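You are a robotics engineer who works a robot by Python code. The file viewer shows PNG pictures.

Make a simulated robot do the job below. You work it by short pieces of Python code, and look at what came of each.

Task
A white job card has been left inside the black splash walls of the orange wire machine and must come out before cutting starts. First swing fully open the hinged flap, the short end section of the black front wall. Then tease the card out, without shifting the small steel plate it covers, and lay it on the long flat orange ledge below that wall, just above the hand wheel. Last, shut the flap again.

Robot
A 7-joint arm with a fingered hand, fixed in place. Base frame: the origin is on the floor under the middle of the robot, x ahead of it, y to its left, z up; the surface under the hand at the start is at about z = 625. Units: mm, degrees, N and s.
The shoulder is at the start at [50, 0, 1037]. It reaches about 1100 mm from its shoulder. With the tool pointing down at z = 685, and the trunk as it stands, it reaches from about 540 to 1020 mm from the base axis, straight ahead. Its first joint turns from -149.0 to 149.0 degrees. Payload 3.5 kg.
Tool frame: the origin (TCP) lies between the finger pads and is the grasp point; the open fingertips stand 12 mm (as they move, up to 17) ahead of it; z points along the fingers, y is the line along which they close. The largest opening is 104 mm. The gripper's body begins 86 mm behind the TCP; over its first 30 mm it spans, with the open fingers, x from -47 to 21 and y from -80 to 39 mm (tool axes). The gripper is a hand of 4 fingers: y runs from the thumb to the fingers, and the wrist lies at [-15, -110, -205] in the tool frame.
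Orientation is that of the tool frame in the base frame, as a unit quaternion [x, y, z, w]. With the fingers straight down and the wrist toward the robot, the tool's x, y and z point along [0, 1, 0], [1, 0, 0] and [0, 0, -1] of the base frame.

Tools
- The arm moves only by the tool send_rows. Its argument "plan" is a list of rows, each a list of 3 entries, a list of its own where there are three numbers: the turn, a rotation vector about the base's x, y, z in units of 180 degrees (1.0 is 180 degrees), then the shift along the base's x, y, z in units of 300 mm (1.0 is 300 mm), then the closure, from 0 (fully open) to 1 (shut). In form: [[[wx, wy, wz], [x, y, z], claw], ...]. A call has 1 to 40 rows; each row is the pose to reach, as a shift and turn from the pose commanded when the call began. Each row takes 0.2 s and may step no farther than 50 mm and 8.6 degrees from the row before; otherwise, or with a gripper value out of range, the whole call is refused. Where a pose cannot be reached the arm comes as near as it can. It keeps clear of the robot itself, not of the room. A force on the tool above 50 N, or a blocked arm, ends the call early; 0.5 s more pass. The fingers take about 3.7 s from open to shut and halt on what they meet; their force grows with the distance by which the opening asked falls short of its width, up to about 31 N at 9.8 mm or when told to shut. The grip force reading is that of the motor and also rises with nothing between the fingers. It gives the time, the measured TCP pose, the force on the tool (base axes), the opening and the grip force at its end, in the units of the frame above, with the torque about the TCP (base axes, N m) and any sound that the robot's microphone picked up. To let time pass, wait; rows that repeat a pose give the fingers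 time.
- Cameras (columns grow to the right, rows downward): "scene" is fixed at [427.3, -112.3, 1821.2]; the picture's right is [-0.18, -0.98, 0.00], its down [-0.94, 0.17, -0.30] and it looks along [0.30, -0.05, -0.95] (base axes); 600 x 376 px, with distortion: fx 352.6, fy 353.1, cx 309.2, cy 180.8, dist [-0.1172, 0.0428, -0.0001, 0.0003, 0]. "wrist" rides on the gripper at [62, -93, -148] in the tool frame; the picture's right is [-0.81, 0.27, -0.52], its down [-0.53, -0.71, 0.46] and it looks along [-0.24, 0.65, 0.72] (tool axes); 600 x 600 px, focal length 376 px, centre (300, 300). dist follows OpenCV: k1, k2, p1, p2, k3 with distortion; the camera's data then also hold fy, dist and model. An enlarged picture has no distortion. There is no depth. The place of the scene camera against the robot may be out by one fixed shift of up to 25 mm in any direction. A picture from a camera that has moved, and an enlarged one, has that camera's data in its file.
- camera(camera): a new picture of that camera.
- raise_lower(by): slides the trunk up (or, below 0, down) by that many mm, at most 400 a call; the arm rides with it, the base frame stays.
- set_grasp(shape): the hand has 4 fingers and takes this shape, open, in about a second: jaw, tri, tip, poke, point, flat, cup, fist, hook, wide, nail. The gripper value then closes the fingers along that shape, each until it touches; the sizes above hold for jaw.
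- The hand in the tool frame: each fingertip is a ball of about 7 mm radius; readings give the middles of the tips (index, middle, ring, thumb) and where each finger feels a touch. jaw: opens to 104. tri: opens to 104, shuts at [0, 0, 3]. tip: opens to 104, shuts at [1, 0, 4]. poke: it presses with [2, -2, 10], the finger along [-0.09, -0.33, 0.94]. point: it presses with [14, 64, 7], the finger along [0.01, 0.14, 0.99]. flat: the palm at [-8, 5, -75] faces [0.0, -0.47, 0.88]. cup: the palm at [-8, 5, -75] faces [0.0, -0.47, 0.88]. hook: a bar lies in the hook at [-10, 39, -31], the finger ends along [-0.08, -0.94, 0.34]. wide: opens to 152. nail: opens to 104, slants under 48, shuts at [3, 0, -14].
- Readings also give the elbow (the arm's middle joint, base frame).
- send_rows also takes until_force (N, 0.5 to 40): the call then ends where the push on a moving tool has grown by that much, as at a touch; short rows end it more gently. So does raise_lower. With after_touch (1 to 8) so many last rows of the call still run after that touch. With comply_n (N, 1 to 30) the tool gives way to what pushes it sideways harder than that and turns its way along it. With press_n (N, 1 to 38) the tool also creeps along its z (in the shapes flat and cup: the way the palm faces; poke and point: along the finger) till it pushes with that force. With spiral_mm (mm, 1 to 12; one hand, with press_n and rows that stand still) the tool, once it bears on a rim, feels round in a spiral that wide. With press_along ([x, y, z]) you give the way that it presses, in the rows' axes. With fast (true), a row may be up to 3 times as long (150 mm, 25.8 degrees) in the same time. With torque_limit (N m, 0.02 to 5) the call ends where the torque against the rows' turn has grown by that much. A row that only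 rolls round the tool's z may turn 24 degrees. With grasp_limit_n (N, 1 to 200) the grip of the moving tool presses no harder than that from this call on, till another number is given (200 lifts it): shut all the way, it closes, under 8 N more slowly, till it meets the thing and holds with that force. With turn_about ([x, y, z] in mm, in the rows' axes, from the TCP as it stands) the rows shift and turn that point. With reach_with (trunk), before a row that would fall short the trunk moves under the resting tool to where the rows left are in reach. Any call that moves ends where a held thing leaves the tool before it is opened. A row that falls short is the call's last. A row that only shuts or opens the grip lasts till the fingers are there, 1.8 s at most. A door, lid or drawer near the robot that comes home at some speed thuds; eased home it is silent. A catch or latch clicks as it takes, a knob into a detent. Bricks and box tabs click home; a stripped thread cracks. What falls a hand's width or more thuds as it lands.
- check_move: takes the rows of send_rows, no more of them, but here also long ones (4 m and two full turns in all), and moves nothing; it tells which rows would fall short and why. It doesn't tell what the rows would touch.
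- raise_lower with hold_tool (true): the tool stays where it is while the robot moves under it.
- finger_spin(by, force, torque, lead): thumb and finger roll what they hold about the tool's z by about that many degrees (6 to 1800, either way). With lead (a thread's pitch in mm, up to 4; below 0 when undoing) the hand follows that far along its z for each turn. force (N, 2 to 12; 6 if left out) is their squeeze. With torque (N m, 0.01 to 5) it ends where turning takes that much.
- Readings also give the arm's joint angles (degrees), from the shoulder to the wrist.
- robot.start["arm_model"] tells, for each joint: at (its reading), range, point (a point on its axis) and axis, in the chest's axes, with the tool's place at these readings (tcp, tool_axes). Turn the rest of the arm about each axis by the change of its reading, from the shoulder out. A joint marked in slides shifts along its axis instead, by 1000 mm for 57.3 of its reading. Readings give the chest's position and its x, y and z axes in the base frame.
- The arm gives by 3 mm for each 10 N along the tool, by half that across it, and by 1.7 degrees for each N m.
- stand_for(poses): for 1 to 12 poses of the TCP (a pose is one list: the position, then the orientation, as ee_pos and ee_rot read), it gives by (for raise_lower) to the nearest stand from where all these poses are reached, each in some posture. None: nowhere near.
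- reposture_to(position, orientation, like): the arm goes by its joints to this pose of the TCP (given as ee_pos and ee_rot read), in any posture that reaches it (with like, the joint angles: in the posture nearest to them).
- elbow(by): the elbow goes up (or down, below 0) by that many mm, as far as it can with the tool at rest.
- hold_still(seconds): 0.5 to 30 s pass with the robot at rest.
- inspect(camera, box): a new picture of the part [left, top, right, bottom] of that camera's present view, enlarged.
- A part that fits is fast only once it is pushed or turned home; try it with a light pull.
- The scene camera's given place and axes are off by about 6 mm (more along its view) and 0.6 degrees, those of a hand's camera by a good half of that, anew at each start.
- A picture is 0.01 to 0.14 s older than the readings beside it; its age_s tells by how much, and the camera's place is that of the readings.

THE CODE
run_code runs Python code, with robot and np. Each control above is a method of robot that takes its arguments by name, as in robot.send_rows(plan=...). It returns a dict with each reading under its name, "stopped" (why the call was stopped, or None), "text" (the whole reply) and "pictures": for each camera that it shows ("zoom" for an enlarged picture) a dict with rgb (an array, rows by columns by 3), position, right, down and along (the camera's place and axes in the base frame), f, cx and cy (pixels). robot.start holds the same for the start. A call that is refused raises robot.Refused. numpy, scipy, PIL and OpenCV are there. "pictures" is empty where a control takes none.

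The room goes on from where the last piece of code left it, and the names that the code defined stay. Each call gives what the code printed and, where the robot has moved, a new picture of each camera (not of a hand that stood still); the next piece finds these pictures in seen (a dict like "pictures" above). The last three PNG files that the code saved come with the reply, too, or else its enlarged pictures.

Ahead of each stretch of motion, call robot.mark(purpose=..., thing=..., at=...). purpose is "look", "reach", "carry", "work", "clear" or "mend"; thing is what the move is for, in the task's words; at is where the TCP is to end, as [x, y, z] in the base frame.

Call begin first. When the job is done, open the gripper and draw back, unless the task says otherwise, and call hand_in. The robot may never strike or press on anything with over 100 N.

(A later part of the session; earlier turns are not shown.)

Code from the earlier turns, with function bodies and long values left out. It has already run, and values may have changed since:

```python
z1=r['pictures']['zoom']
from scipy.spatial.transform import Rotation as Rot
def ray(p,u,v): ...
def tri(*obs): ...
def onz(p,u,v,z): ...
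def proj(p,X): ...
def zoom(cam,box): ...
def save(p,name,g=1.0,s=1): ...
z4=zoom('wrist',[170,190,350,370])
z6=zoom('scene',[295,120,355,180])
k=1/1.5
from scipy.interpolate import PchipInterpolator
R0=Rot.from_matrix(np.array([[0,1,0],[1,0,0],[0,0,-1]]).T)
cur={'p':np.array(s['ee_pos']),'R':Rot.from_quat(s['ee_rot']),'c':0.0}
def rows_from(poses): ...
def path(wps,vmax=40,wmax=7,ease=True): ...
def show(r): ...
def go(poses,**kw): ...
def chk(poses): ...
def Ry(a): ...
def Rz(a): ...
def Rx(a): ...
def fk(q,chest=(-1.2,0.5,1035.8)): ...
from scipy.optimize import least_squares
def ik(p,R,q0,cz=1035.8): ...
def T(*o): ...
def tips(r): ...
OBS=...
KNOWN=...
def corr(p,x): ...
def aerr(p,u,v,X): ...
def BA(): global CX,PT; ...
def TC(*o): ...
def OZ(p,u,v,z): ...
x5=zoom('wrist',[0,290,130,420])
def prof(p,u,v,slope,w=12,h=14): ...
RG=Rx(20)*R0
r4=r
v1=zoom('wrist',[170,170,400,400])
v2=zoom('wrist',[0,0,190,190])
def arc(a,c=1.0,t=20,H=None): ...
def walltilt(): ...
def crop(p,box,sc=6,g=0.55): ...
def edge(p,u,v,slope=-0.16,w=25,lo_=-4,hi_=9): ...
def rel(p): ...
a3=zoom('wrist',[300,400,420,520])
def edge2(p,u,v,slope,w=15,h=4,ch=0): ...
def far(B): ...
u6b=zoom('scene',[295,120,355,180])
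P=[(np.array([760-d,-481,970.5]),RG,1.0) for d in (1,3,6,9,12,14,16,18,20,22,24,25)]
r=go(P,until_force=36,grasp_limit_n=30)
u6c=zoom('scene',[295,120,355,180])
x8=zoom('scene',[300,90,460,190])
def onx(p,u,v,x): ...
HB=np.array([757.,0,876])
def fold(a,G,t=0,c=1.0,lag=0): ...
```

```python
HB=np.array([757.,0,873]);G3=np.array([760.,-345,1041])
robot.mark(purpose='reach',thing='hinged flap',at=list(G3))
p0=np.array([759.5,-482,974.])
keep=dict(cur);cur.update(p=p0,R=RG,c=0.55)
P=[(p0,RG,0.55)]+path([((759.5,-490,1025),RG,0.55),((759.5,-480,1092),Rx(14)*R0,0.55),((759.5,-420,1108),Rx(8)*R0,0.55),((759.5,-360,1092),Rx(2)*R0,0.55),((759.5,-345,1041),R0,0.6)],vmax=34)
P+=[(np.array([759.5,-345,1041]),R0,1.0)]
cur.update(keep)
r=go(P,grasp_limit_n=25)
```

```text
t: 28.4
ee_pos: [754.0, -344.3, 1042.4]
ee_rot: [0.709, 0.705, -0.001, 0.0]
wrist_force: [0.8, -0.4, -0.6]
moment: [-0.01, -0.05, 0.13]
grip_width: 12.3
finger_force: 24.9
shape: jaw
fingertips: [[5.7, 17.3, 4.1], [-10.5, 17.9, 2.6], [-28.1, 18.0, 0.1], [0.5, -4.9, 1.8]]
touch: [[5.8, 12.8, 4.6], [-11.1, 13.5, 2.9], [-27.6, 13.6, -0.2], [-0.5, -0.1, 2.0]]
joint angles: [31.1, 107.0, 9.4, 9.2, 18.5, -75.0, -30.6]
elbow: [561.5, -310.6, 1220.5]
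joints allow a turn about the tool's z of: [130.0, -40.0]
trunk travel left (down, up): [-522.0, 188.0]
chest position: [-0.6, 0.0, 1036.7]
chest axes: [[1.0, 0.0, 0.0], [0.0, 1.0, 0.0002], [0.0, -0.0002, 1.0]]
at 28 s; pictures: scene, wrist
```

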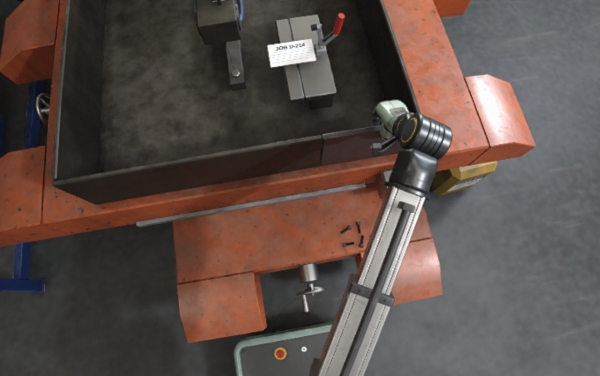

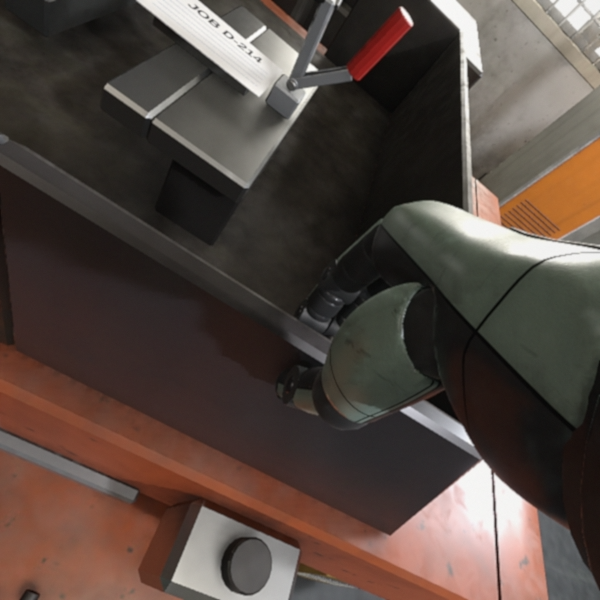

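```python
G3=np.array([758.,-344.5,1042])
robot.mark(purpose='work',thing='hinged flap',at=list(fold(12,G3)[0]))
r=go([fold(a,G3) for a in (2,3,4.2,5.5,6.8,8.1,9.4,10.7,12)],until_force=32)
x8=zoom('scene',[240,90,460,230]);save(x8,'a.png',0.6,1.5)
```

```text
t: 30.9
ee_pos: [725.4, -345.4, 1039.9]
ee_rot: [0.7, 0.705, 0.078, 0.076]
wrist_force: [9.9, 0.0, 1.6]
moment: [-0.03, -0.15, 0.05]
grip_width: 13.0
finger_force: 25.0
shape: jaw
fingertips: [[7.5, 21.7, 5.0], [-11.0, 21.7, 5.7], [-27.3, 22.7, -0.2], [1.1, -0.1, 0.3]]
touch: [[7.3, 17.7, 5.1], [-11.6, 17.9, 3.9], [-27.3, 18.1, -0.4], [0.6, 4.4, 1.0]]
joint angles: [34.6, 105.9, 7.6, 7.4, 28.7, -65.0, -37.4]
elbow: [495.5, -306.9, 1188.2]
joints allow a turn about the tool's z of: [140.0, -90.0]
trunk travel left (down, up): [-522.0, 188.0]
chest position: [-0.2, 0.1, 1036.8]
chest axes: [[1.0, 0.0, -0.0005], [0.0, 1.0, 0.0001], [0.0005, -0.0001, 1.0]]
at 31 s; pictures: scene, wrist, a.png
```

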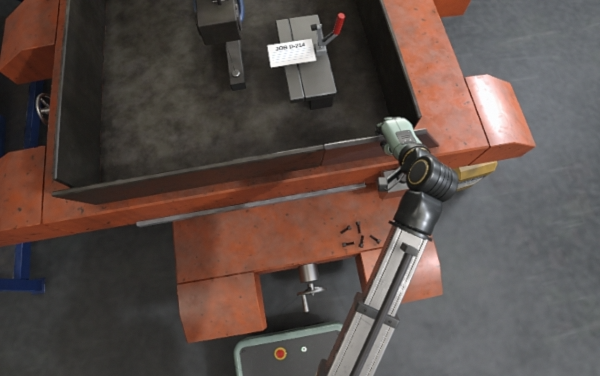

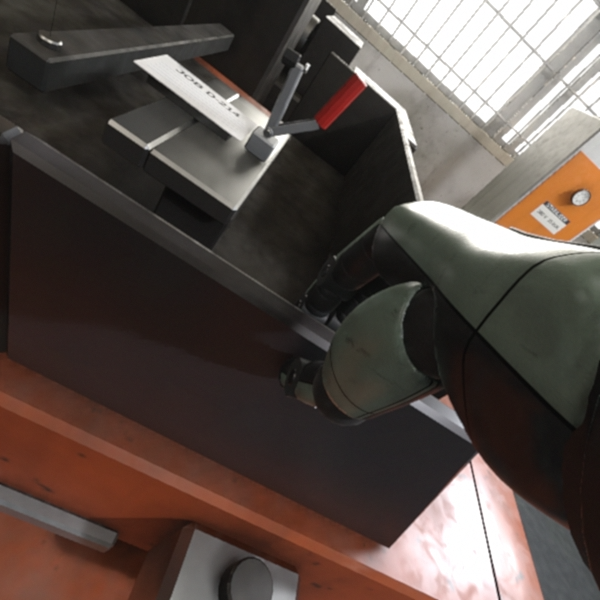

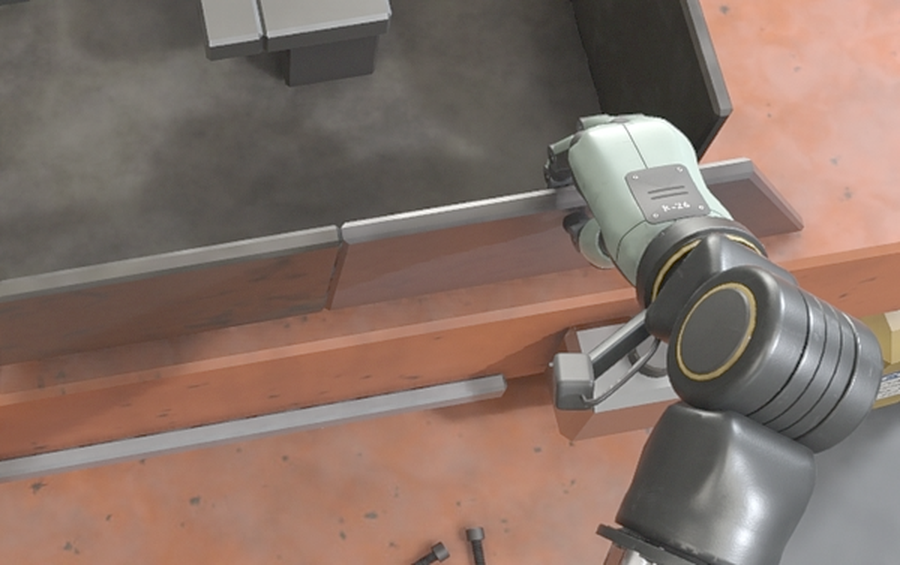

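```python
b1=zoom('wrist',[100,20,300,220]);save(b1,'a.png',0.6,1.5)
robot.mark(purpose='work',thing='hinged flap',at=list(fold(70,G3)[0]))
P=[fold(a,G3,lag=min(3,(a-12)*0.4)) for a in np.linspace(13.5,70,34)]
r=go(P,until_force=18)
```

```text
t: 38.3
ee_pos: [597.6, -344.9, 933.8]
ee_rot: [0.588, 0.589, 0.391, 0.394]
wrist_force: [-1.7, 1.4, 1.5]
moment: [-0.02, -0.21, 0.0]
grip_width: 12.8
finger_force: 25.0
shape: jaw
fingertips: [[7.0, 20.2, 4.4], [-10.6, 21.2, 3.7], [-29.2, 20.2, 0.4], [0.8, -0.7, 0.9]]
touch: [[6.8, 16.1, 5.0], [-11.0, 15.6, 4.0], [-27.9, 16.2, -0.3], [1.9, 2.8, 0.6]]
joint angles: [48.7, 75.3, 2.8, 2.6, 118.9, -56.3, -119.2]
elbow: [303.1, -286.8, 936.9]
joints allow a turn about the tool's z of: [110.0, -100.0]
trunk travel left (down, up): [-522.0, 188.0]
chest position: [-1.4, -0.1, 1037.1]
chest axes: [[1.0, 0.0, 0.0009], [0.0, 1.0, 0.0], [-0.0009, 0.0, 1.0]]
at 38 s; pictures: scene, wrist, a.png
```

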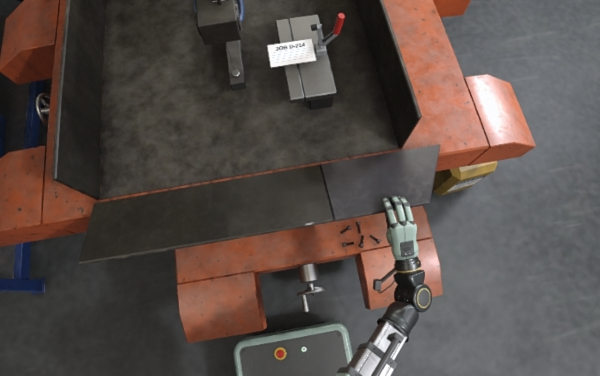

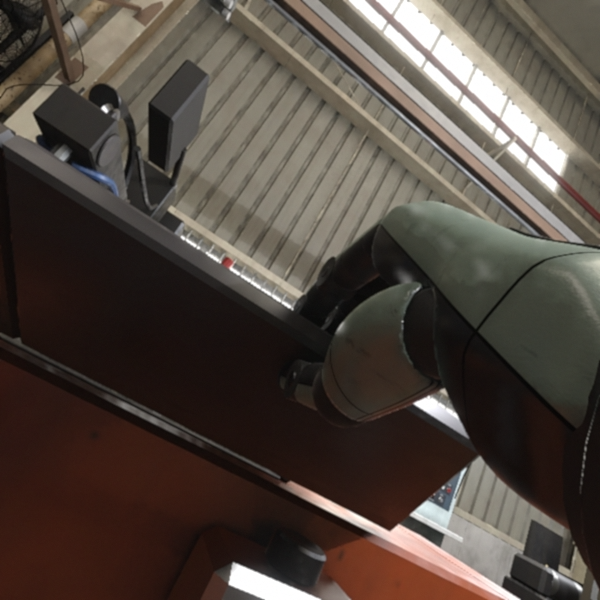

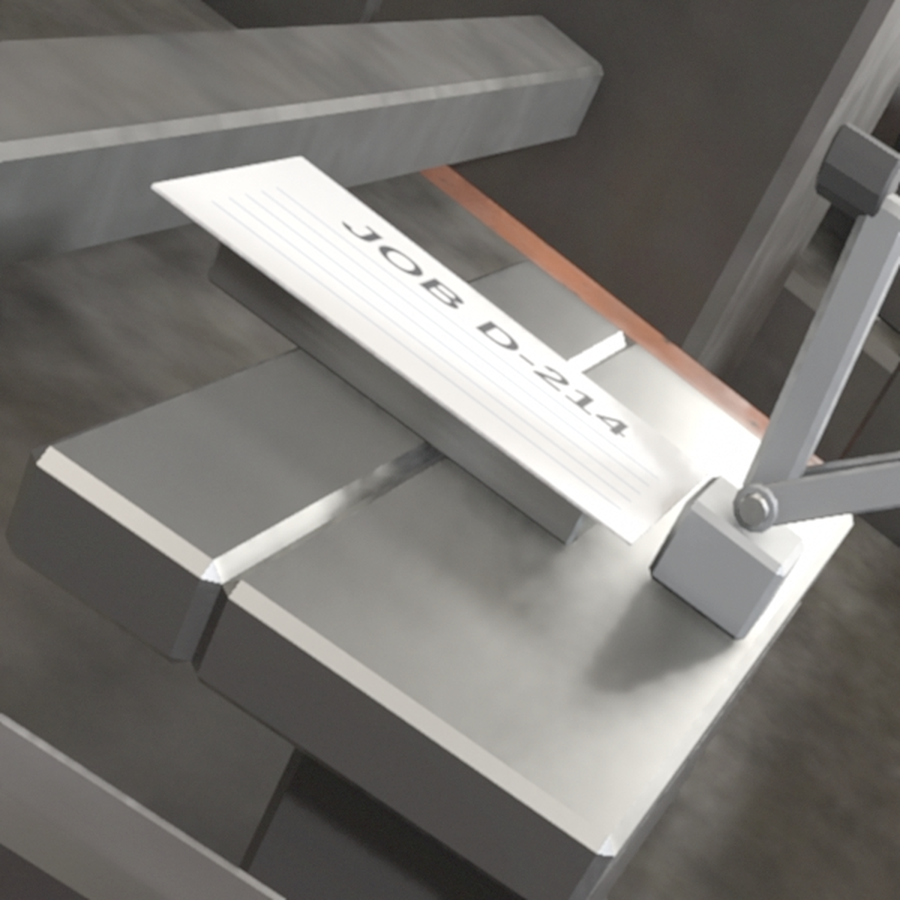

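```python
robot.mark(purpose='work',thing='hinged flap',at=list(fold(94,G3)[0]))
P=[fold(a,G3,lag=3.5) for a in np.linspace(71.5,102,22)]
r=go(P,until_force=17)
def flapang(r):
    t=tips(r);m=(t[:3].mean(0)+t[3])/2;d=m-HB;return m.round(1),np.degrees(np.arctan2(-d[0],d[2]))+1.2
print(flapang(r))
```

```text
t: 41.7
ee_pos: [586.6, -345.5, 877.3]
ee_rot: [0.513, 0.515, 0.485, 0.487]
wrist_force: [-3.0, 0.8, 3.4]
moment: [-0.09, -0.18, 0.02]
grip_width: 12.1
finger_force: 25.5
shape: jaw
fingertips: [[5.7, 19.8, 5.2], [-11.5, 22.3, 5.4], [-27.2, 21.8, 1.0], [-0.4, -1.2, 0.0]]
touch: [[6.0, 16.9, 5.1], [-12.3, 17.5, 4.7], [-27.6, 16.7, 1.1], [-0.8, 4.0, -0.1]]
joint angles: [47.8, 62.0, 4.4, 4.2, 140.6, -76.7, -138.0]
elbow: [314.7, -294.2, 824.8]
out of reach, approached as far as the arm can: row 15 (row 15: the arm would meet the robot's body; short by 6.0 mm and 2.0 degrees)
joints allow a turn about the tool's z of: [0.0, -60.0]
trunk travel left (down, up): [-522.0, 188.0]
chest position: [-1.6, -0.1, 1037.2]
chest axes: [[1.0, 0.0, 0.0011], [0.0, 1.0, 0.0], [-0.0011, 0.0, 1.0]]
(array([ 589.1, -351.2,  887.2]), np.float64(86.34942933781353))
at 42 s; pictures: scene, wrist
```

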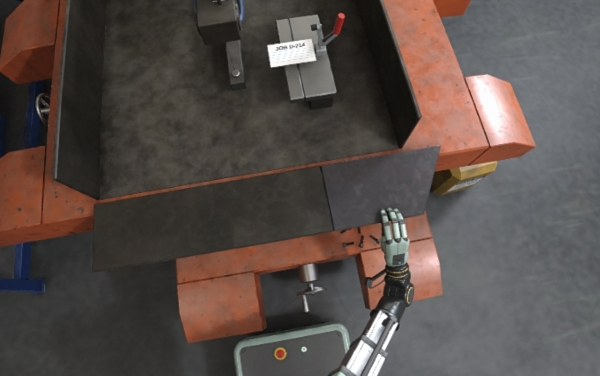

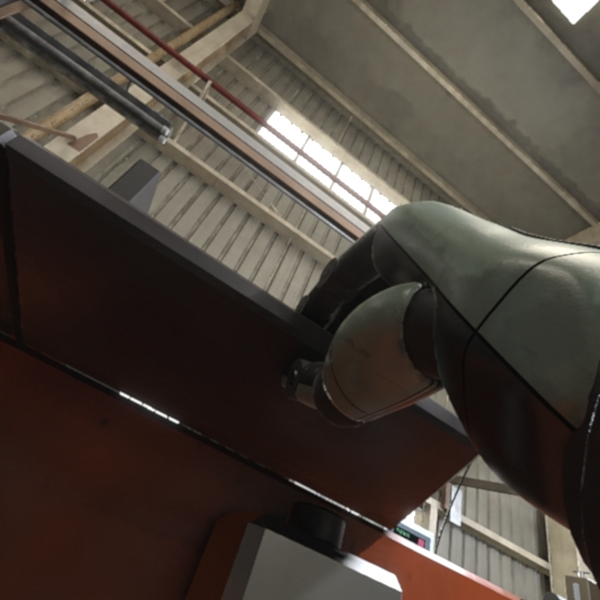

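```python
robot.mark(purpose='work',thing='hinged flap',at=[587,-345,858])
P=[(np.array([587.3,-345.3,877-2.5*i]),Ry(-max(80,86.5-1.0*i))*R0,1.0) for i in range(1,15)]
chk(P)
r=go(P,until_force=17)
print(flapang(r))
```

```text
would fall short: row 12, 13, 14 (row 12: the arm would meet the robot's body; short by 5.0 mm and 0.0 degrees; the last pose is in reach with the trunk moved by -50.0 mm; with reach_with the robot looks for a place from which the rows are in reach)
fingertips at the last pose, as now bent (base frame): [[598.0, -339.0, 860.0], [598.0, -357.0, 861.0], [594.0, -372.0, 862.0], [589.0, -345.0, 839.0]]
t: 43.3
ee_pos: [585.8, -345.1, 875.9]
ee_rot: [0.525, 0.525, 0.472, 0.476]
wrist_force: [-2.1, -1.3, 7.3]
moment: [-0.05, -0.16, 0.06]
grip_width: 14.7
finger_force: 25.1
shape: jaw
fingertips: [[7.1, 22.2, 4.0], [-11.1, 22.8, 5.0], [-26.7, 22.8, 0.4], [1.0, -0.4, 0.6]]
touch: [[7.0, 19.6, 5.0], [-10.8, 18.7, 4.9], [-27.4, 17.6, -0.2], [1.7, 5.2, 0.4]]
joint angles: [48.3, 62.6, 4.2, 4.0, 138.5, -74.3, -136.8]
elbow: [309.9, -294.2, 832.6]
joints allow a turn about the tool's z of: [0.0, -60.0]
trunk travel left (down, up): [-522.0, 188.0]
chest position: [-1.7, -0.0, 1036.8]
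chest axes: [[1.0, 0.0001, 0.0012], [-0.0001, 1.0, -0.0001], [-0.0012, 0.0001, 1.0]]
stopped in row 6: the force on the tool changed by as much as was asked; the commanded pose now lies on the row's line, as far along as the tool got
(array([ 588.8, -349.7,  886.8]), np.float64(86.52013805139912))
at 43 s; pictures: scene, wrist
```

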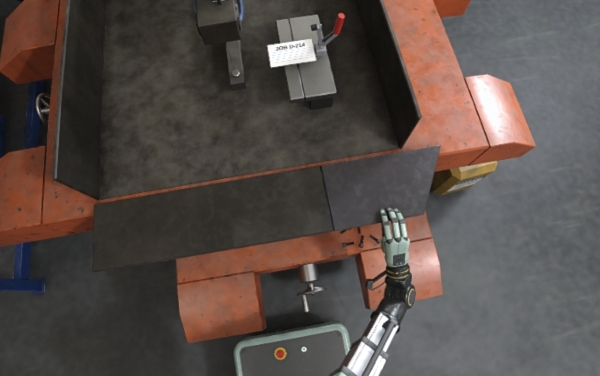

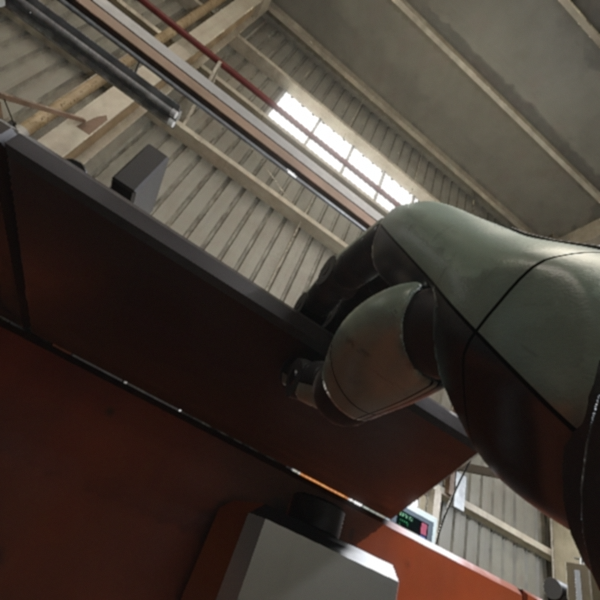

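```python
r_open=r;S_open=seen['scene']
OBS['cFL'].append((b1,152,187));OBS['cBL'].append((b1,302,156));OBS['cFR']+= [(b1,632,542),(v2,563,181)]
OBS['pFR']+=[(b1,567,544),(v2,530,221)];OBS['pFL']+=[(b1,208,279),(v2,83,64)];OBS['clampb']+=[(b1,652,573),(v2,660,229)]
BA()
def Rh(phi,psi): return Rz(-psi)*Ry(-(90-phi))*R0
q=np.array(r['joint angles'])
for p,R in [((545,-345,890),Rh(8,0)),((545,-330,980),Rh(22,3)),((700,-220,1020),Rh(30,20)),((960,-90,1010),Rh(30,45)),((1032,-134,976),Rh(30,45)),((1030,-103,1000),Rh(20,45)),((1030,-103,1000),Rh(20,20)),((1030,-103,1000),Rh(20,0))]:
    q,e=ik(np.array(p),R,q);print(p,q,e,fk(q)[2][5].round())
```

```text
[-8.02  7.15 -3.35 -0.09  0.26 -0.27  0.34 -2.29 -3.74 -0.01 -0.11 -0.15] 26.580116651765692
cFL [1017.4 -106.7 1001.9] [0.2, 0.7, 0.2, 0.9, 0.3]
cBL [1093.3 -106.6 1002.4] [0.4, 0.6, 0.3, 0.8, 0.4]
cFR [1018.  -233.8 1002.5] [0.5, 0.7, 1.0, 1.1, 0.4, 0.3]
cBR [1094.7 -233.5 1002.2] [0.6, 0.6, 1.0]
pFR [1025.5 -219.7  989.5] [0.5, 0.6, 0.7, 0.3, 0.3]
clampb [1041.1 -239.1  989.9] [0.2, 0.6, 1.0, 0.3, 0.3]
tBL [1191.7 -144.4  987.4] [0.4, 0.3, 0.5, 0.5]
fBL [ 748.9 -200.9  887.9] [1.1, 1.7, 0.7]
fTL [ 752.6 -201.6 1064.5] [0.1, 0.1]
fTLb [ 764.2 -199.8 1066.8] [0.7, 0.7]
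sp1 [ 645.8 -228.7  628.2] [0.7, 0.1, 0.7]
sp2 [ 709.8 -163.8  629.4] [0.4, 0.4]
sp3 [ 633.3 -201.8  631.1] [1.2, 0.3, 1.4]
sp4 [685.8 -79.2 626.7] [0.6, 0.6]
box [ 721.1 -387.3  831.4] [0.3, 0.4, 0.5]
wire [1055.2   -1.6  951.3] [1.1, 0.3, 1.2]
red [1059.5 -303.2 1118.9] [0.8, 0.2, 0.8]
fBR [ 755.8 -561.   867.6] [0.6, 0.9, 0.4]
pFL [1024.2 -121.7  989.3] [1.1, 0.6, 0.8, 0.1, 0.4]
fTR [ 753.8 -446.9 1063. ] [0.1, 0.1]
(545, -345, 890) [  52.5   63.5    3.1    3.1  134.1  -74.9 -132.7] 0.0 [ 326. -360.  810.]
(545, -330, 980) [  51.7   79.1    0.9    0.9  117.4  -54.7 -115.4] 0.0 [ 312. -332.  955.]
(700, -220, 1020) [  20.8   89.1    1.6    1.6  164.    -7.9 -164. ] 5.1 [ 475. -161. 1029.]
(960, -90, 1010) [ -4.9  88.5   9.7   9.7  79.7  50.6 -82.2] 0.0 [ 785.   64. 1017.]
(1032, -134, 976) [ -1.4  86.3  11.7  11.7  76.9  47.5 -78.3] 0.0 [856.  20. 984.]
(1030, -103, 1000) [ -3.5  85.1  11.8  11.8  64.2  52.7 -69.7] 0.0 [857.  50. 967.]
(1030, -103, 1000) [  2.9  84.8  10.4  10.4  36.8  27.9 -38.6] 0.0 [808. -38. 967.]
(1030, -103, 1000) [  9.   84.8  10.4  10.4 -21.6  24.   22.5] 0.0 [ 800. -118.  967.]
at 43 s; pictures: none, as the robot has not moved
```

```python
robot.mark(purpose='clear',thing='hinged flap',at=[535,-335,960])
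cur.update(p=np.array([586.5,-345.2,874.5]))
p0=np.array([586.,-345,883])
keep=dict(cur);cur.update(p=p0,R=Rh(6,0),c=0.5)
P=[(p0,Rh(6,0),0.5)]+path([((537,-345,890),Rh(8,0),0.5),((535,-335,960),Rh(20,3),0.4)],vmax=30)
cur.update(keep)
c=chk(P)
if 'every row' in c['text']:
    r=go(P)
    cur.update(p=np.array(r['ee_pos']),R=Rot.from_quat(r['ee_rot']))
    robot.mark(purpose='reach',thing='job card',at=[965,-85,1000])
    r=robot.set_grasp(shape='tri');show(r);cur['c']=0.0
```

```text
every row is in reach
fingertips at the last pose, as now bent (base frame): [[548.0, -329.0, 977.0], [547.0, -347.0, 977.0], [542.0, -363.0, 979.0], [535.0, -334.0, 958.0]]
t: 46.3
ee_pos: [536.2, -335.8, 958.5]
ee_rot: [0.596, 0.566, 0.393, 0.413]
wrist_force: [0.1, 0.4, 0.1]
moment: [-0.01, 0.02, 0.01]
grip_width: 62.0
finger_force: 0.1
shape: jaw
fingertips: [[6.1, 38.2, 4.6], [-11.3, 37.6, 4.2], [-26.7, 40.7, -0.6], [0.2, -39.0, 2.9]]
joint angles: [53.0, 75.4, 1.2, 1.0, 120.3, -58.4, -119.3]
elbow: [246.5, -258.5, 951.7]
joints allow a turn about the tool's z of: [20.0, -100.0]
trunk travel left (down, up): [-522.0, 188.0]
chest position: [-1.2, -0.2, 1037.1]
chest axes: [[1.0, 0.0, 0.0007], [0.0, 1.0, 0.0001], [-0.0007, -0.0001, 1.0]]
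t: 47.2
ee_pos: [536.4, -336.0, 958.2]
ee_rot: [0.596, 0.566, 0.393, 0.413]
wrist_force: [-0.5, -0.2, -0.1]
moment: [-0.02, -0.02, 0.0]
grip_width: 98.1
finger_force: 0.0
shape: tri
fingertips: [[9.0, 58.1, 2.2], [-9.1, 58.0, 3.7], [-25.1, -7.0, -53.5], [-0.5, -59.4, 1.7]]
joint angles: [53.0, 75.4, 1.2, 1.0, 120.3, -58.4, -119.3]
elbow: [246.5, -258.5, 951.7]
trunk travel left (down, up): [-522.0, 188.0]
chest position: [-1.2, -0.2, 1037.1]
chest axes: [[1.0, 0.0, 0.0007], [0.0, 1.0, 0.0001], [-0.0007, -0.0001, 1.0]]
at 47 s; pictures: scene, wrist
```

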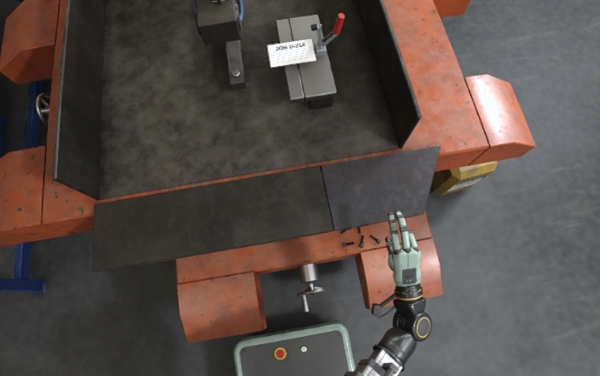

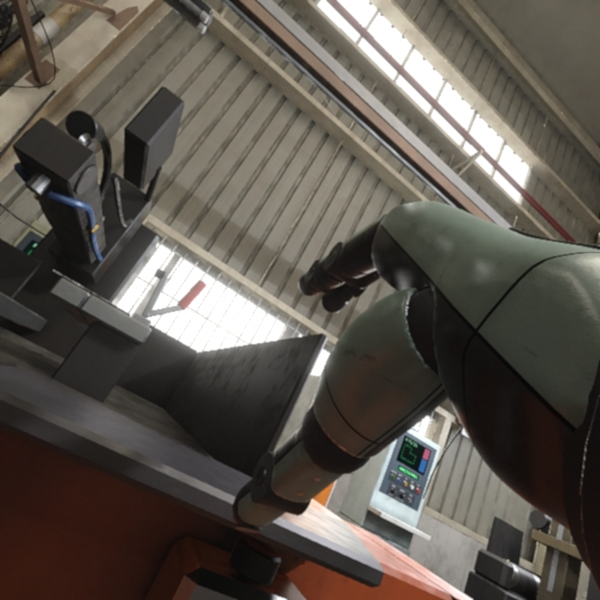

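```python
r6=r
RD=Rh(35,45);m=np.array([0,28,4.])
Ph=np.array([1045,-145,1018.])-RD.apply(m)
fw=np.array([.707,-.707,0])
Ppre=Ph-45*fw+np.array([-8,0,4])
print(Ph,Ppre)
q0=np.array(r['joint angles']);q1,e=ik(Ppre,RD,np.array([0,88,10,10,80,50,-80.]));print(q1,e)
hp=np.array([[0,-60,2],[-47,-80,-116],[-47,-50,-86],[-27,-2,-33],[62,-93,-148],[-15,-110,-205]])
for f in np.linspace(0,1,11):
    q=q0+(q1-q0)*f;p,R,_=fk(q);print(round(f,1),p.round(),R.apply([0,0,1]).round(2),q[5].round(),(p+R.apply(hp)).round().astype(int).tolist())
c1=zoom('wrist',[10,230,160,380]);save(c1,'a.png',0.5,1.5)
```

```text
[1031.32685408 -131.32685408  997.35804851] [ 991.51185408  -99.51185408 1001.35804851]
[ -4.   89.5  10.6  10.6  86.8  49.  -87.5] 0.0
0.0 [ 536. -335.  957.] [ 0.94 -0.05 -0.35] -58.0 [[517, -334, 900], [397, -375, 923], [436, -377, 940], [503, -360, 967], [368, -264, 922], [305, -338, 926]]
0.1 [ 594. -342.  934.] [ 0.89 -0.06 -0.46] -48.0 [[569, -338, 880], [451, -376, 914], [491, -380, 927], [562, -367, 946], [426, -265, 921], [361, -337, 929]]
0.2 [ 651. -344.  915.] [ 0.84 -0.09 -0.54] -37.0 [[621, -337, 864], [505, -370, 909], [546, -377, 917], [619, -367, 930], [486, -258, 921], [419, -328, 933]]
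0.3 [ 707. -339.  902.] [ 0.78 -0.13 -0.61] -26.0 [[673, -330, 853], [559, -357, 907], [600, -366, 913], [674, -361, 919], [548, -244, 922], [478, -310, 939]]
0.4 [ 760. -328.  895.] [ 0.73 -0.18 -0.66] -15.0 [[724, -316, 849], [612, -336, 910], [653, -348, 913], [727, -348, 915], [610, -223, 925], [537, -283, 947]]
0.5 [ 811. -310.  896.] [ 0.68 -0.24 -0.69] -5.0 [[774, -296, 851], [664, -307, 917], [704, -321, 918], [778, -327, 917], [671, -193, 931], [595, -248, 957]]
0.6 [ 859. -284.  904.] [ 0.65 -0.31 -0.7 ] 6.0 [[822, -268, 859], [713, -269, 928], [751, -287, 928], [825, -298, 926], [729, -156, 939], [650, -204, 968]]
0.7 [ 902. -251.  919.] [ 0.62 -0.38 -0.69] 17.0 [[867, -232, 874], [758, -222, 942], [795, -243, 943], [867, -261, 941], [784, -111, 951], [700, -151, 981]]
0.8 [ 939. -209.  941.] [ 0.6  -0.45 -0.66] 28.0 [[907, -188, 895], [798, -167, 960], [833, -191, 962], [903, -215, 962], [834, -59, 967], [746, -90, 995]]
0.9 [ 970. -158.  969.] [ 0.59 -0.52 -0.62] 38.0 [[941, -136, 921], [832, -104, 980], [865, -131, 985], [932, -161, 989], [877, 1, 987], [786, -22, 1011]]
1.0 [ 992.  -99. 1002.] [ 0.58 -0.58 -0.57] 49.0 [[969, -76, 952], [859, -32, 1003], [888, -62, 1010], [953, -98, 1019], [912, 69, 1011], [818, 54, 1029]]
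at 47 s; pictures: a.png
```

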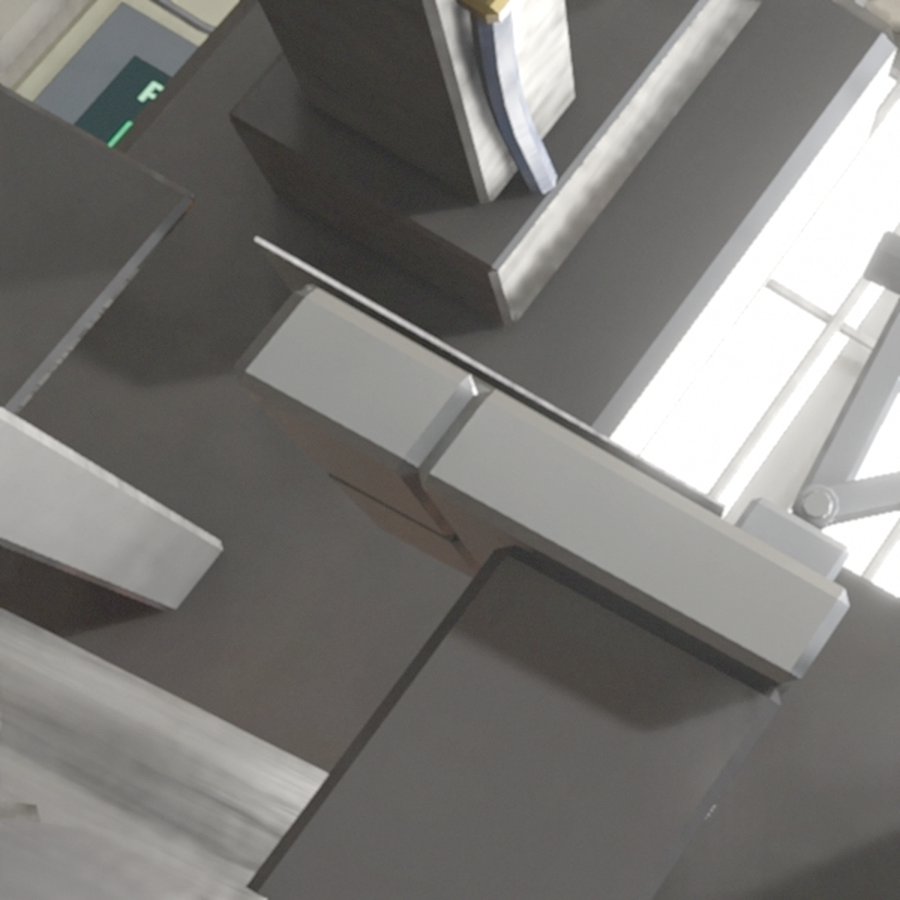

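```python
OBS['cFL'].append((c1,256,238))
def wristpath(pts,q0,q1,Rend,c0,c1,n=16,cz=1036):
    pts=np.array([cur['p']]+list(pts),float);t=np.r_[0,np.cumsum(np.linalg.norm(np.diff(pts,axis=0),axis=1))];t/=t[-1]
    fp=PchipInterpolator(t,pts);out=[];a=q0[:3].copy()
    for f in np.linspace(0,1,n+1)[1:]:
        w=q0[4:]+(q1[4:]-q0[4:])*f
        mk=lambda a:np.r_[a,a[2],w]
        a=least_squares(lambda a:fk(mk(a),(-1.2,.5,cz))[0]-fp(f),a).x
        out.append((fp(f),fk(mk(a))[1] if f<1 else Rend,c0+(c1-c0)*min(1,f*1.5),mk(a)))
    return out
W=wristpath([(600,-305,1003),(790,-170,1022),(925,-82,1012),Ppre],q0,q1,RD,0,0.56)
for p,R,c,q in W: print(p.round(),R.apply([0,0,1]).round(2),q.round(),(p+R.apply(hp))[:,2].min().round())
P=path([w[:3] for w in W],vmax=38,wmax=6.5);print(len(P));chk(P)
```

```text
[ 562. -324.  981.] [ 0.92 -0.07 -0.38] [  49.   80.    1.    1.  118.  -52. -117.] 925.0
[ 588. -311.  999.] [ 0.91 -0.09 -0.41] [  45.   83.    1.    1.  116.  -45. -115.] 943.0
[ 615. -296. 1006.] [ 0.89 -0.1  -0.45] [  41.   85.    1.    1.  114.  -38. -113.] 951.0
[ 642. -279. 1011.] [ 0.87 -0.12 -0.48] [  36.   87.    1.    1.  112.  -32. -111.] 957.0
[ 670. -259. 1014.] [ 0.85 -0.13 -0.51] [  32.   88.    2.    2.  110.  -25. -109.] 962.0
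[ 698. -238. 1018.] [ 0.83 -0.15 -0.53] [  27.   90.    2.    2.  108.  -18. -107.] 966.0
[ 726. -217. 1020.] [ 0.82 -0.17 -0.55] [  23.   91.    2.    2.  106.  -11. -105.] 969.0
[ 754. -195. 1021.] [ 0.8  -0.19 -0.57] [  18.   91.    3.    3.  104.   -5. -103.] 971.0
[ 783. -175. 1022.] [ 0.78 -0.22 -0.58] [  14.   92.    4.    4.  101.    2. -101.] 972.0
[ 811. -154. 1022.] [ 0.76 -0.26 -0.59] [ 10.  92.   4.   4.  99.   9. -99.] 972.0
[ 839. -130. 1020.] [ 0.74 -0.29 -0.6 ] [  6.  92.   5.   5.  97.  15. -97.] 971.0
[ 867. -106. 1018.] [ 0.72 -0.33 -0.61] [  2.  92.   6.   6.  95.  22. -95.] 969.0
[ 896.  -89. 1015.] [ 0.7  -0.38 -0.61] [ -1.  91.   7.   7.  93.  29. -93.] 966.0
[ 926.  -82. 1012.] [ 0.67 -0.44 -0.6 ] [ -3.  91.   8.   8.  91.  36. -91.] 963.0
[ 958.  -87. 1007.] [ 0.63 -0.51 -0.59] [ -4.  90.   9.   9.  89.  42. -89.] 958.0
[ 992. -100. 1001.] [ 0.58 -0.58 -0.57] [ -4.  89.  11.  11.  87.  49. -88.] 951.0
17
every row is in reach
fingertips at the last pose, as now bent (base frame): [[1022.0, -118.0, 1046.0], [1010.0, -131.0, 1046.0], [939.0, -83.0, 1025.0], [968.0, -76.0, 951.0]]
at 47 s; pictures: scene, wrist
```

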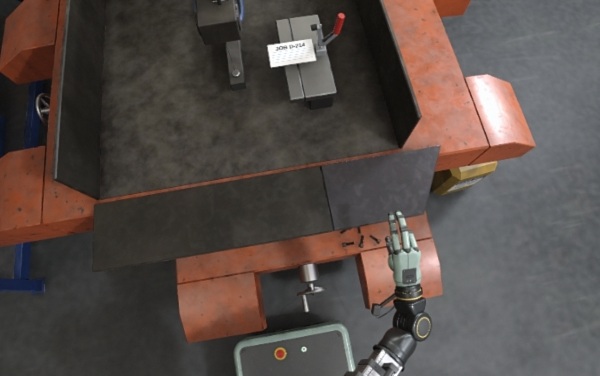

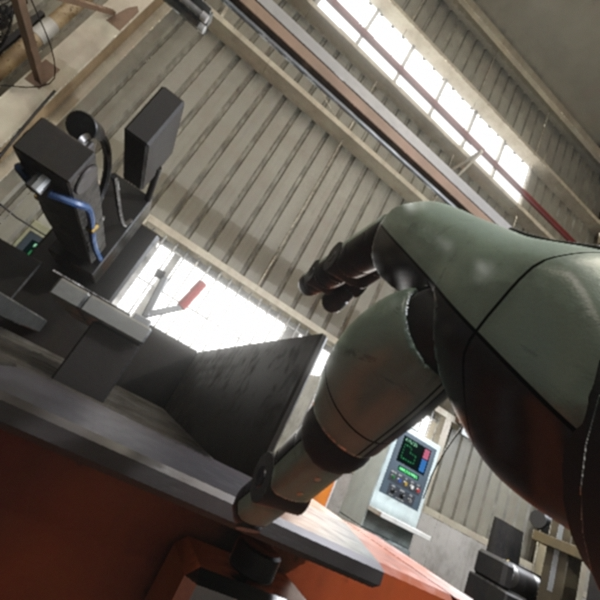

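```python
robot.mark(purpose='reach',thing='job card',at=list(Ppre))
r=go(P);r7=r
print(tips(r).round(1))
d1=zoom('wrist',[130,190,370,430]);save(d1,'a.png',0.55,1.5)
d2=zoom('scene',[220,20,340,120]);save(d2,'b.png',0.6,1.5)
```

```text
t: 51.9
ee_pos: [990.3, -99.9, 1001.0]
ee_rot: [0.821, 0.339, 0.177, 0.424]
wrist_force: [-1.8, 0.9, 0.3]
moment: [0.01, 0.0, 0.03]
grip_width: 44.9
finger_force: 0.1
shape: tri
fingertips: [[9.9, 29.4, 3.7], [-9.6, 30.0, 3.9], [-25.4, -7.3, -55.1], [0.1, -30.9, 2.9]]
joint angles: [-4.0, 89.5, 10.6, 10.4, 87.2, 49.2, -87.7]
elbow: [716.6, 47.7, 1031.6]
joints allow a turn about the tool's z of: [60.0, -40.0]
trunk travel left (down, up): [-522.0, 188.0]
chest position: [0.6, -0.3, 1035.9]
chest axes: [[1.0, 0.0, 0.0001], [0.0, 1.0, -0.0004], [-0.0001, 0.0004, 1.0]]
[[1011.4 -107.1 1022.9]
 [ 998.  -121.3 1023.2]
 [ 937.5  -83.1 1026.8]
 [ 979.5  -88.8  974.1]]
at 52 s; pictures: scene, wrist, a.png, b.png
```

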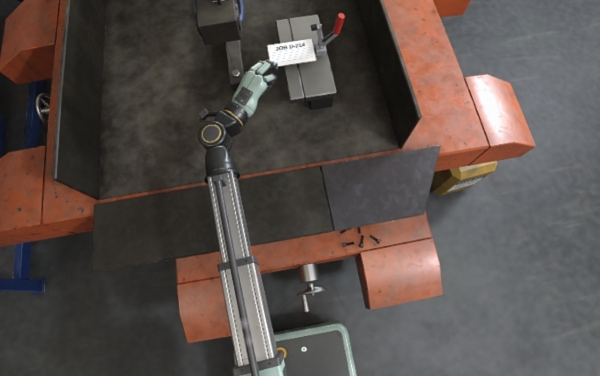

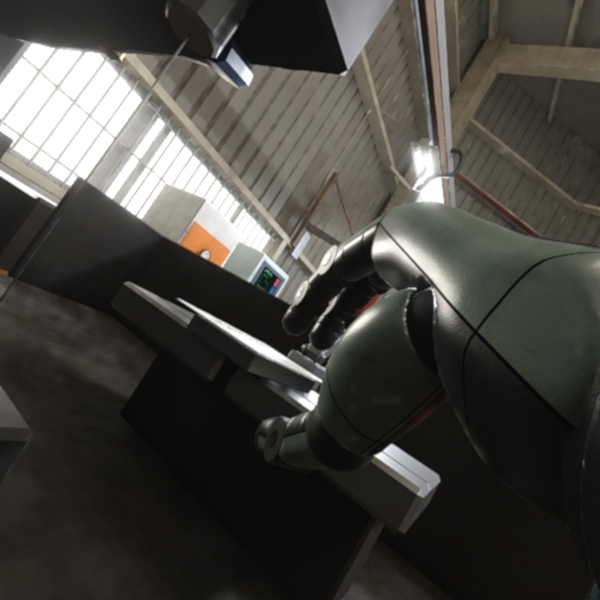

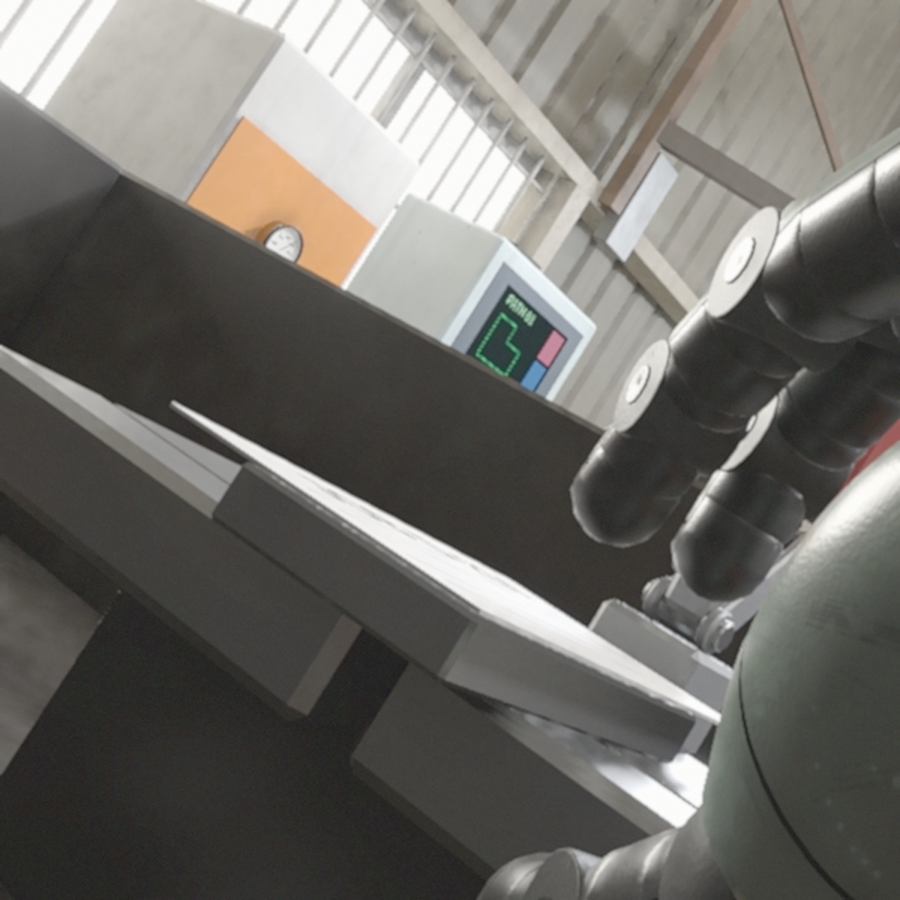

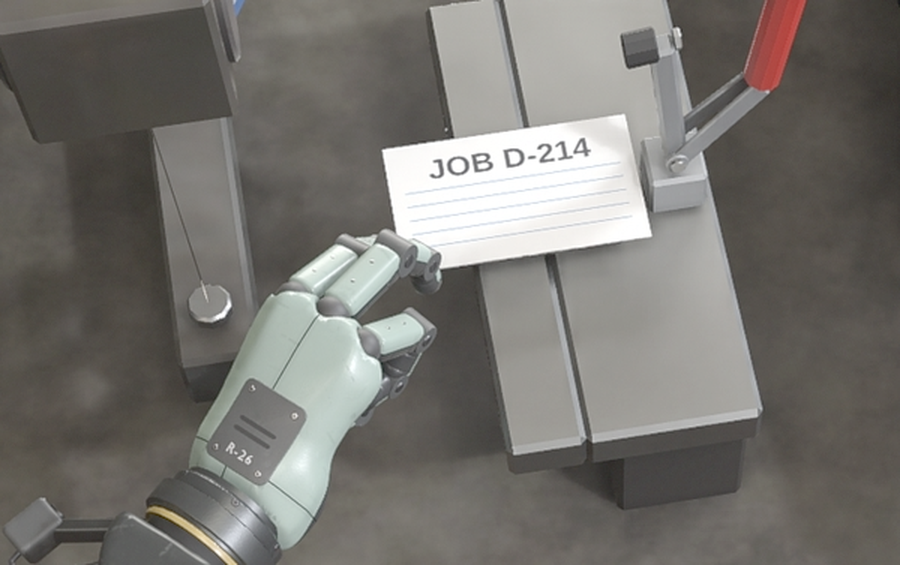

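```python
t7=tips(r7)
OBS['cBL']+=[(d1,172,402),(d2,383,150)];OBS['cFL'].append((d1,480,610));OBS['pFL'].append((d1,443,680));OBS['pFR'].append((d1,668,762))
OBS['cFR'].append((d2,651,237));OBS['cBR'].append((d2,624,114))
KNOWN+=[(d1,620,497,t7[0]),(d1,724,548,t7[1]),(d2,426,278,t7[1]),(v1,512,600,tips(r4)[0]),(v1,612,657,tips(r4)[1])]
BA()
print('plate BL bottom',OZ(d1,213,518,PT['pFL'][2]))
print('table FL',OZ(d2,510,448,989),'table side bottom',onx(d1,295,715,1075))
print('ring dip (z guess)',[OZ(d2,398,385,z) for z in (1015,1025,1035)],'pip',[OZ(d2,425,338,z) for z in (1030,1040,1050)])
R7=Rot.from_quat(r7['ee_rot'])
for z in (1015,1020,1025,1030):print(z,R7.inv().apply(OZ(d2,398,385,z)-r7['ee_pos']).round())
for z in (1025,1030,1035,1040,1050):print(z,R7.inv().apply(OZ(d2,425,338,z)-r7['ee_pos']).round())
```

```text
[-2.14  8.56  1.71  0.12 -0.07 -0.21  0.91 -1.75  1.78  0.1  -0.2  -0.03] 50.28993224495423
cFL [1021.4 -107.6  998.9] [0.2, 1.3, 0.6, 0.5, 1.2, 1.4, 0.3]
cBL [1096.8 -107.5  999.4] [0.4, 0.9, 0.1, 0.5, 1.4, 0.7, 0.4]
cFR [1020.4 -234.9 1000. ] [0.6, 0.7, 0.7, 0.9, 1.1, 0.6, 0.7]
cBR [1097.1 -234.4  999.4] [0.6, 0.3, 0.7, 0.2]
pFR [1030.7 -219.9  985.6] [0.8, 1.2, 0.4, 1.0, 0.9, 0.7]
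clampb [1043.3 -240.2  987.5] [0.5, 0.8, 0.8, 0.9, 0.6]
tBL [1194.7 -145.1  984.8] [0.5, 0.6, 0.9, 0.8]
fBL [ 752.3 -201.5  885.3] [1.1, 2.0, 1.0]
fTL [ 753.9 -202.8 1063.4] [0.0, 0.0]
fTLb [ 765.6 -201.  1065.5] [0.9, 0.9]
sp1 [ 650.  -228.1  625.6] [0.8, 0.1, 0.7]
sp2 [ 713.8 -163.5  627.1] [0.5, 0.5]
sp3 [ 637.5 -201.4  628.9] [1.4, 0.4, 1.4]
sp4 [690.5 -78.8 622.4] [0.5, 0.5]
box [ 724.6 -387.2  828.4] [0.4, 0.8, 0.7]
wire [1058.3   -2.6  949.3] [1.3, 0.3, 1.3]
red [1061.3 -304.3 1116.1] [1.2, 0.1, 1.2]
fBR [ 759.5 -560.8  862.9] [0.6, 1.0, 0.3]
pFL [1029.2 -121.8  985.9] [0.7, 0.3, 1.3, 1.2, 1.0, 0.6]
fTR [ 755.9 -447.8 1060.1] [0.3, 0.3]
plate BL bottom [1082.8 -116.6  985.9]
table FL [ 918.7 -145.2  989. ] table side bottom [1075.  -156.3  959.2]
ring dip (z guess) [array([ 946.7,  -96.1, 1015. ]), array([ 940.1,  -96.2, 1025. ]), array([ 933.6,  -96.4, 1035. ])] pip [array([ 960.2, -112.7, 1030. ]), array([ 953.4, -112.6, 1040. ]), array([ 946.5, -112.6, 1050. ])]
1015 [-28.  -8. -35.]
1020 [-31.  -5. -40.]
1025 [-33.  -2. -45.]
1030 [-35.   0. -50.]
1025 [-28.  14. -22.]
1030 [-30.  17. -27.]
1035 [-33.  19. -32.]
1040 [-35.  22. -37.]
1050 [-40.  27. -46.]
at 52 s; pictures: none, as the robot has not moved
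```

```python
m=np.array([0,29.7,3.8])
Pt=np.array([1048,-149.5,1005.0])-RD.apply(m)
robot.mark(purpose='reach',thing='job card',at=list(Pt))
P=path([(Pt+np.array([-6,6,11]),RD,0.56),(Pt+np.array([0,0,4]),RD,0.56)],vmax=16)+[(Pt+np.array([0,0,dz]),RD,0.56) for dz in (2.5,1.2,0,0,0)]
r=go(P);print(tips(r).round(1))
d3=zoom('wrist',[130,230,370,470]);save(d3,'a.png',0.55,1.5)
d4=zoom('scene',[220,20,340,120]);save(d4,'b.png',0.6,1.5)
```

```text
t: 55.4
ee_pos: [1031.7, -133.9, 981.8]
ee_rot: [0.82, 0.338, 0.177, 0.426]
wrist_force: [-0.5, 0.4, 3.6]
mean force: [-0.21, 0.2, 1.41]
moment: [-0.03, -0.07, 0.0]
grip_width: 44.6
finger_force: 0.1
shape: tri
fingertips: [[9.1, 29.9, 5.5], [-9.4, 30.8, 4.8], [-25.4, -7.3, -55.1], [0.1, -30.9, 2.9]]
touch: [[8.9, 26.4, 8.7], [-9.3, 25.1, 8.1], -, -]
joint angles: [-1.3, 88.1, 11.8, 11.6, 85.6, 46.5, -85.4]
elbow: [760.0, 18.8, 1013.3]
joints allow a turn about the tool's z of: [40.0, -40.0]
trunk travel left (down, up): [-522.0, 188.0]
chest position: [0.3, -0.2, 1035.9]
chest axes: [[1.0, 0.0, 0.0003], [0.0, 1.0, -0.0005], [-0.0003, 0.0005, 1.0]]
[[1053.4 -142.9 1003.1]
 [1040.3 -155.9 1004.2]
 [ 978.9 -116.9 1007.4]
 [1021.  -122.9  954.8]]
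at 55 s; pictures: scene, wrist, a.png, b.png
```

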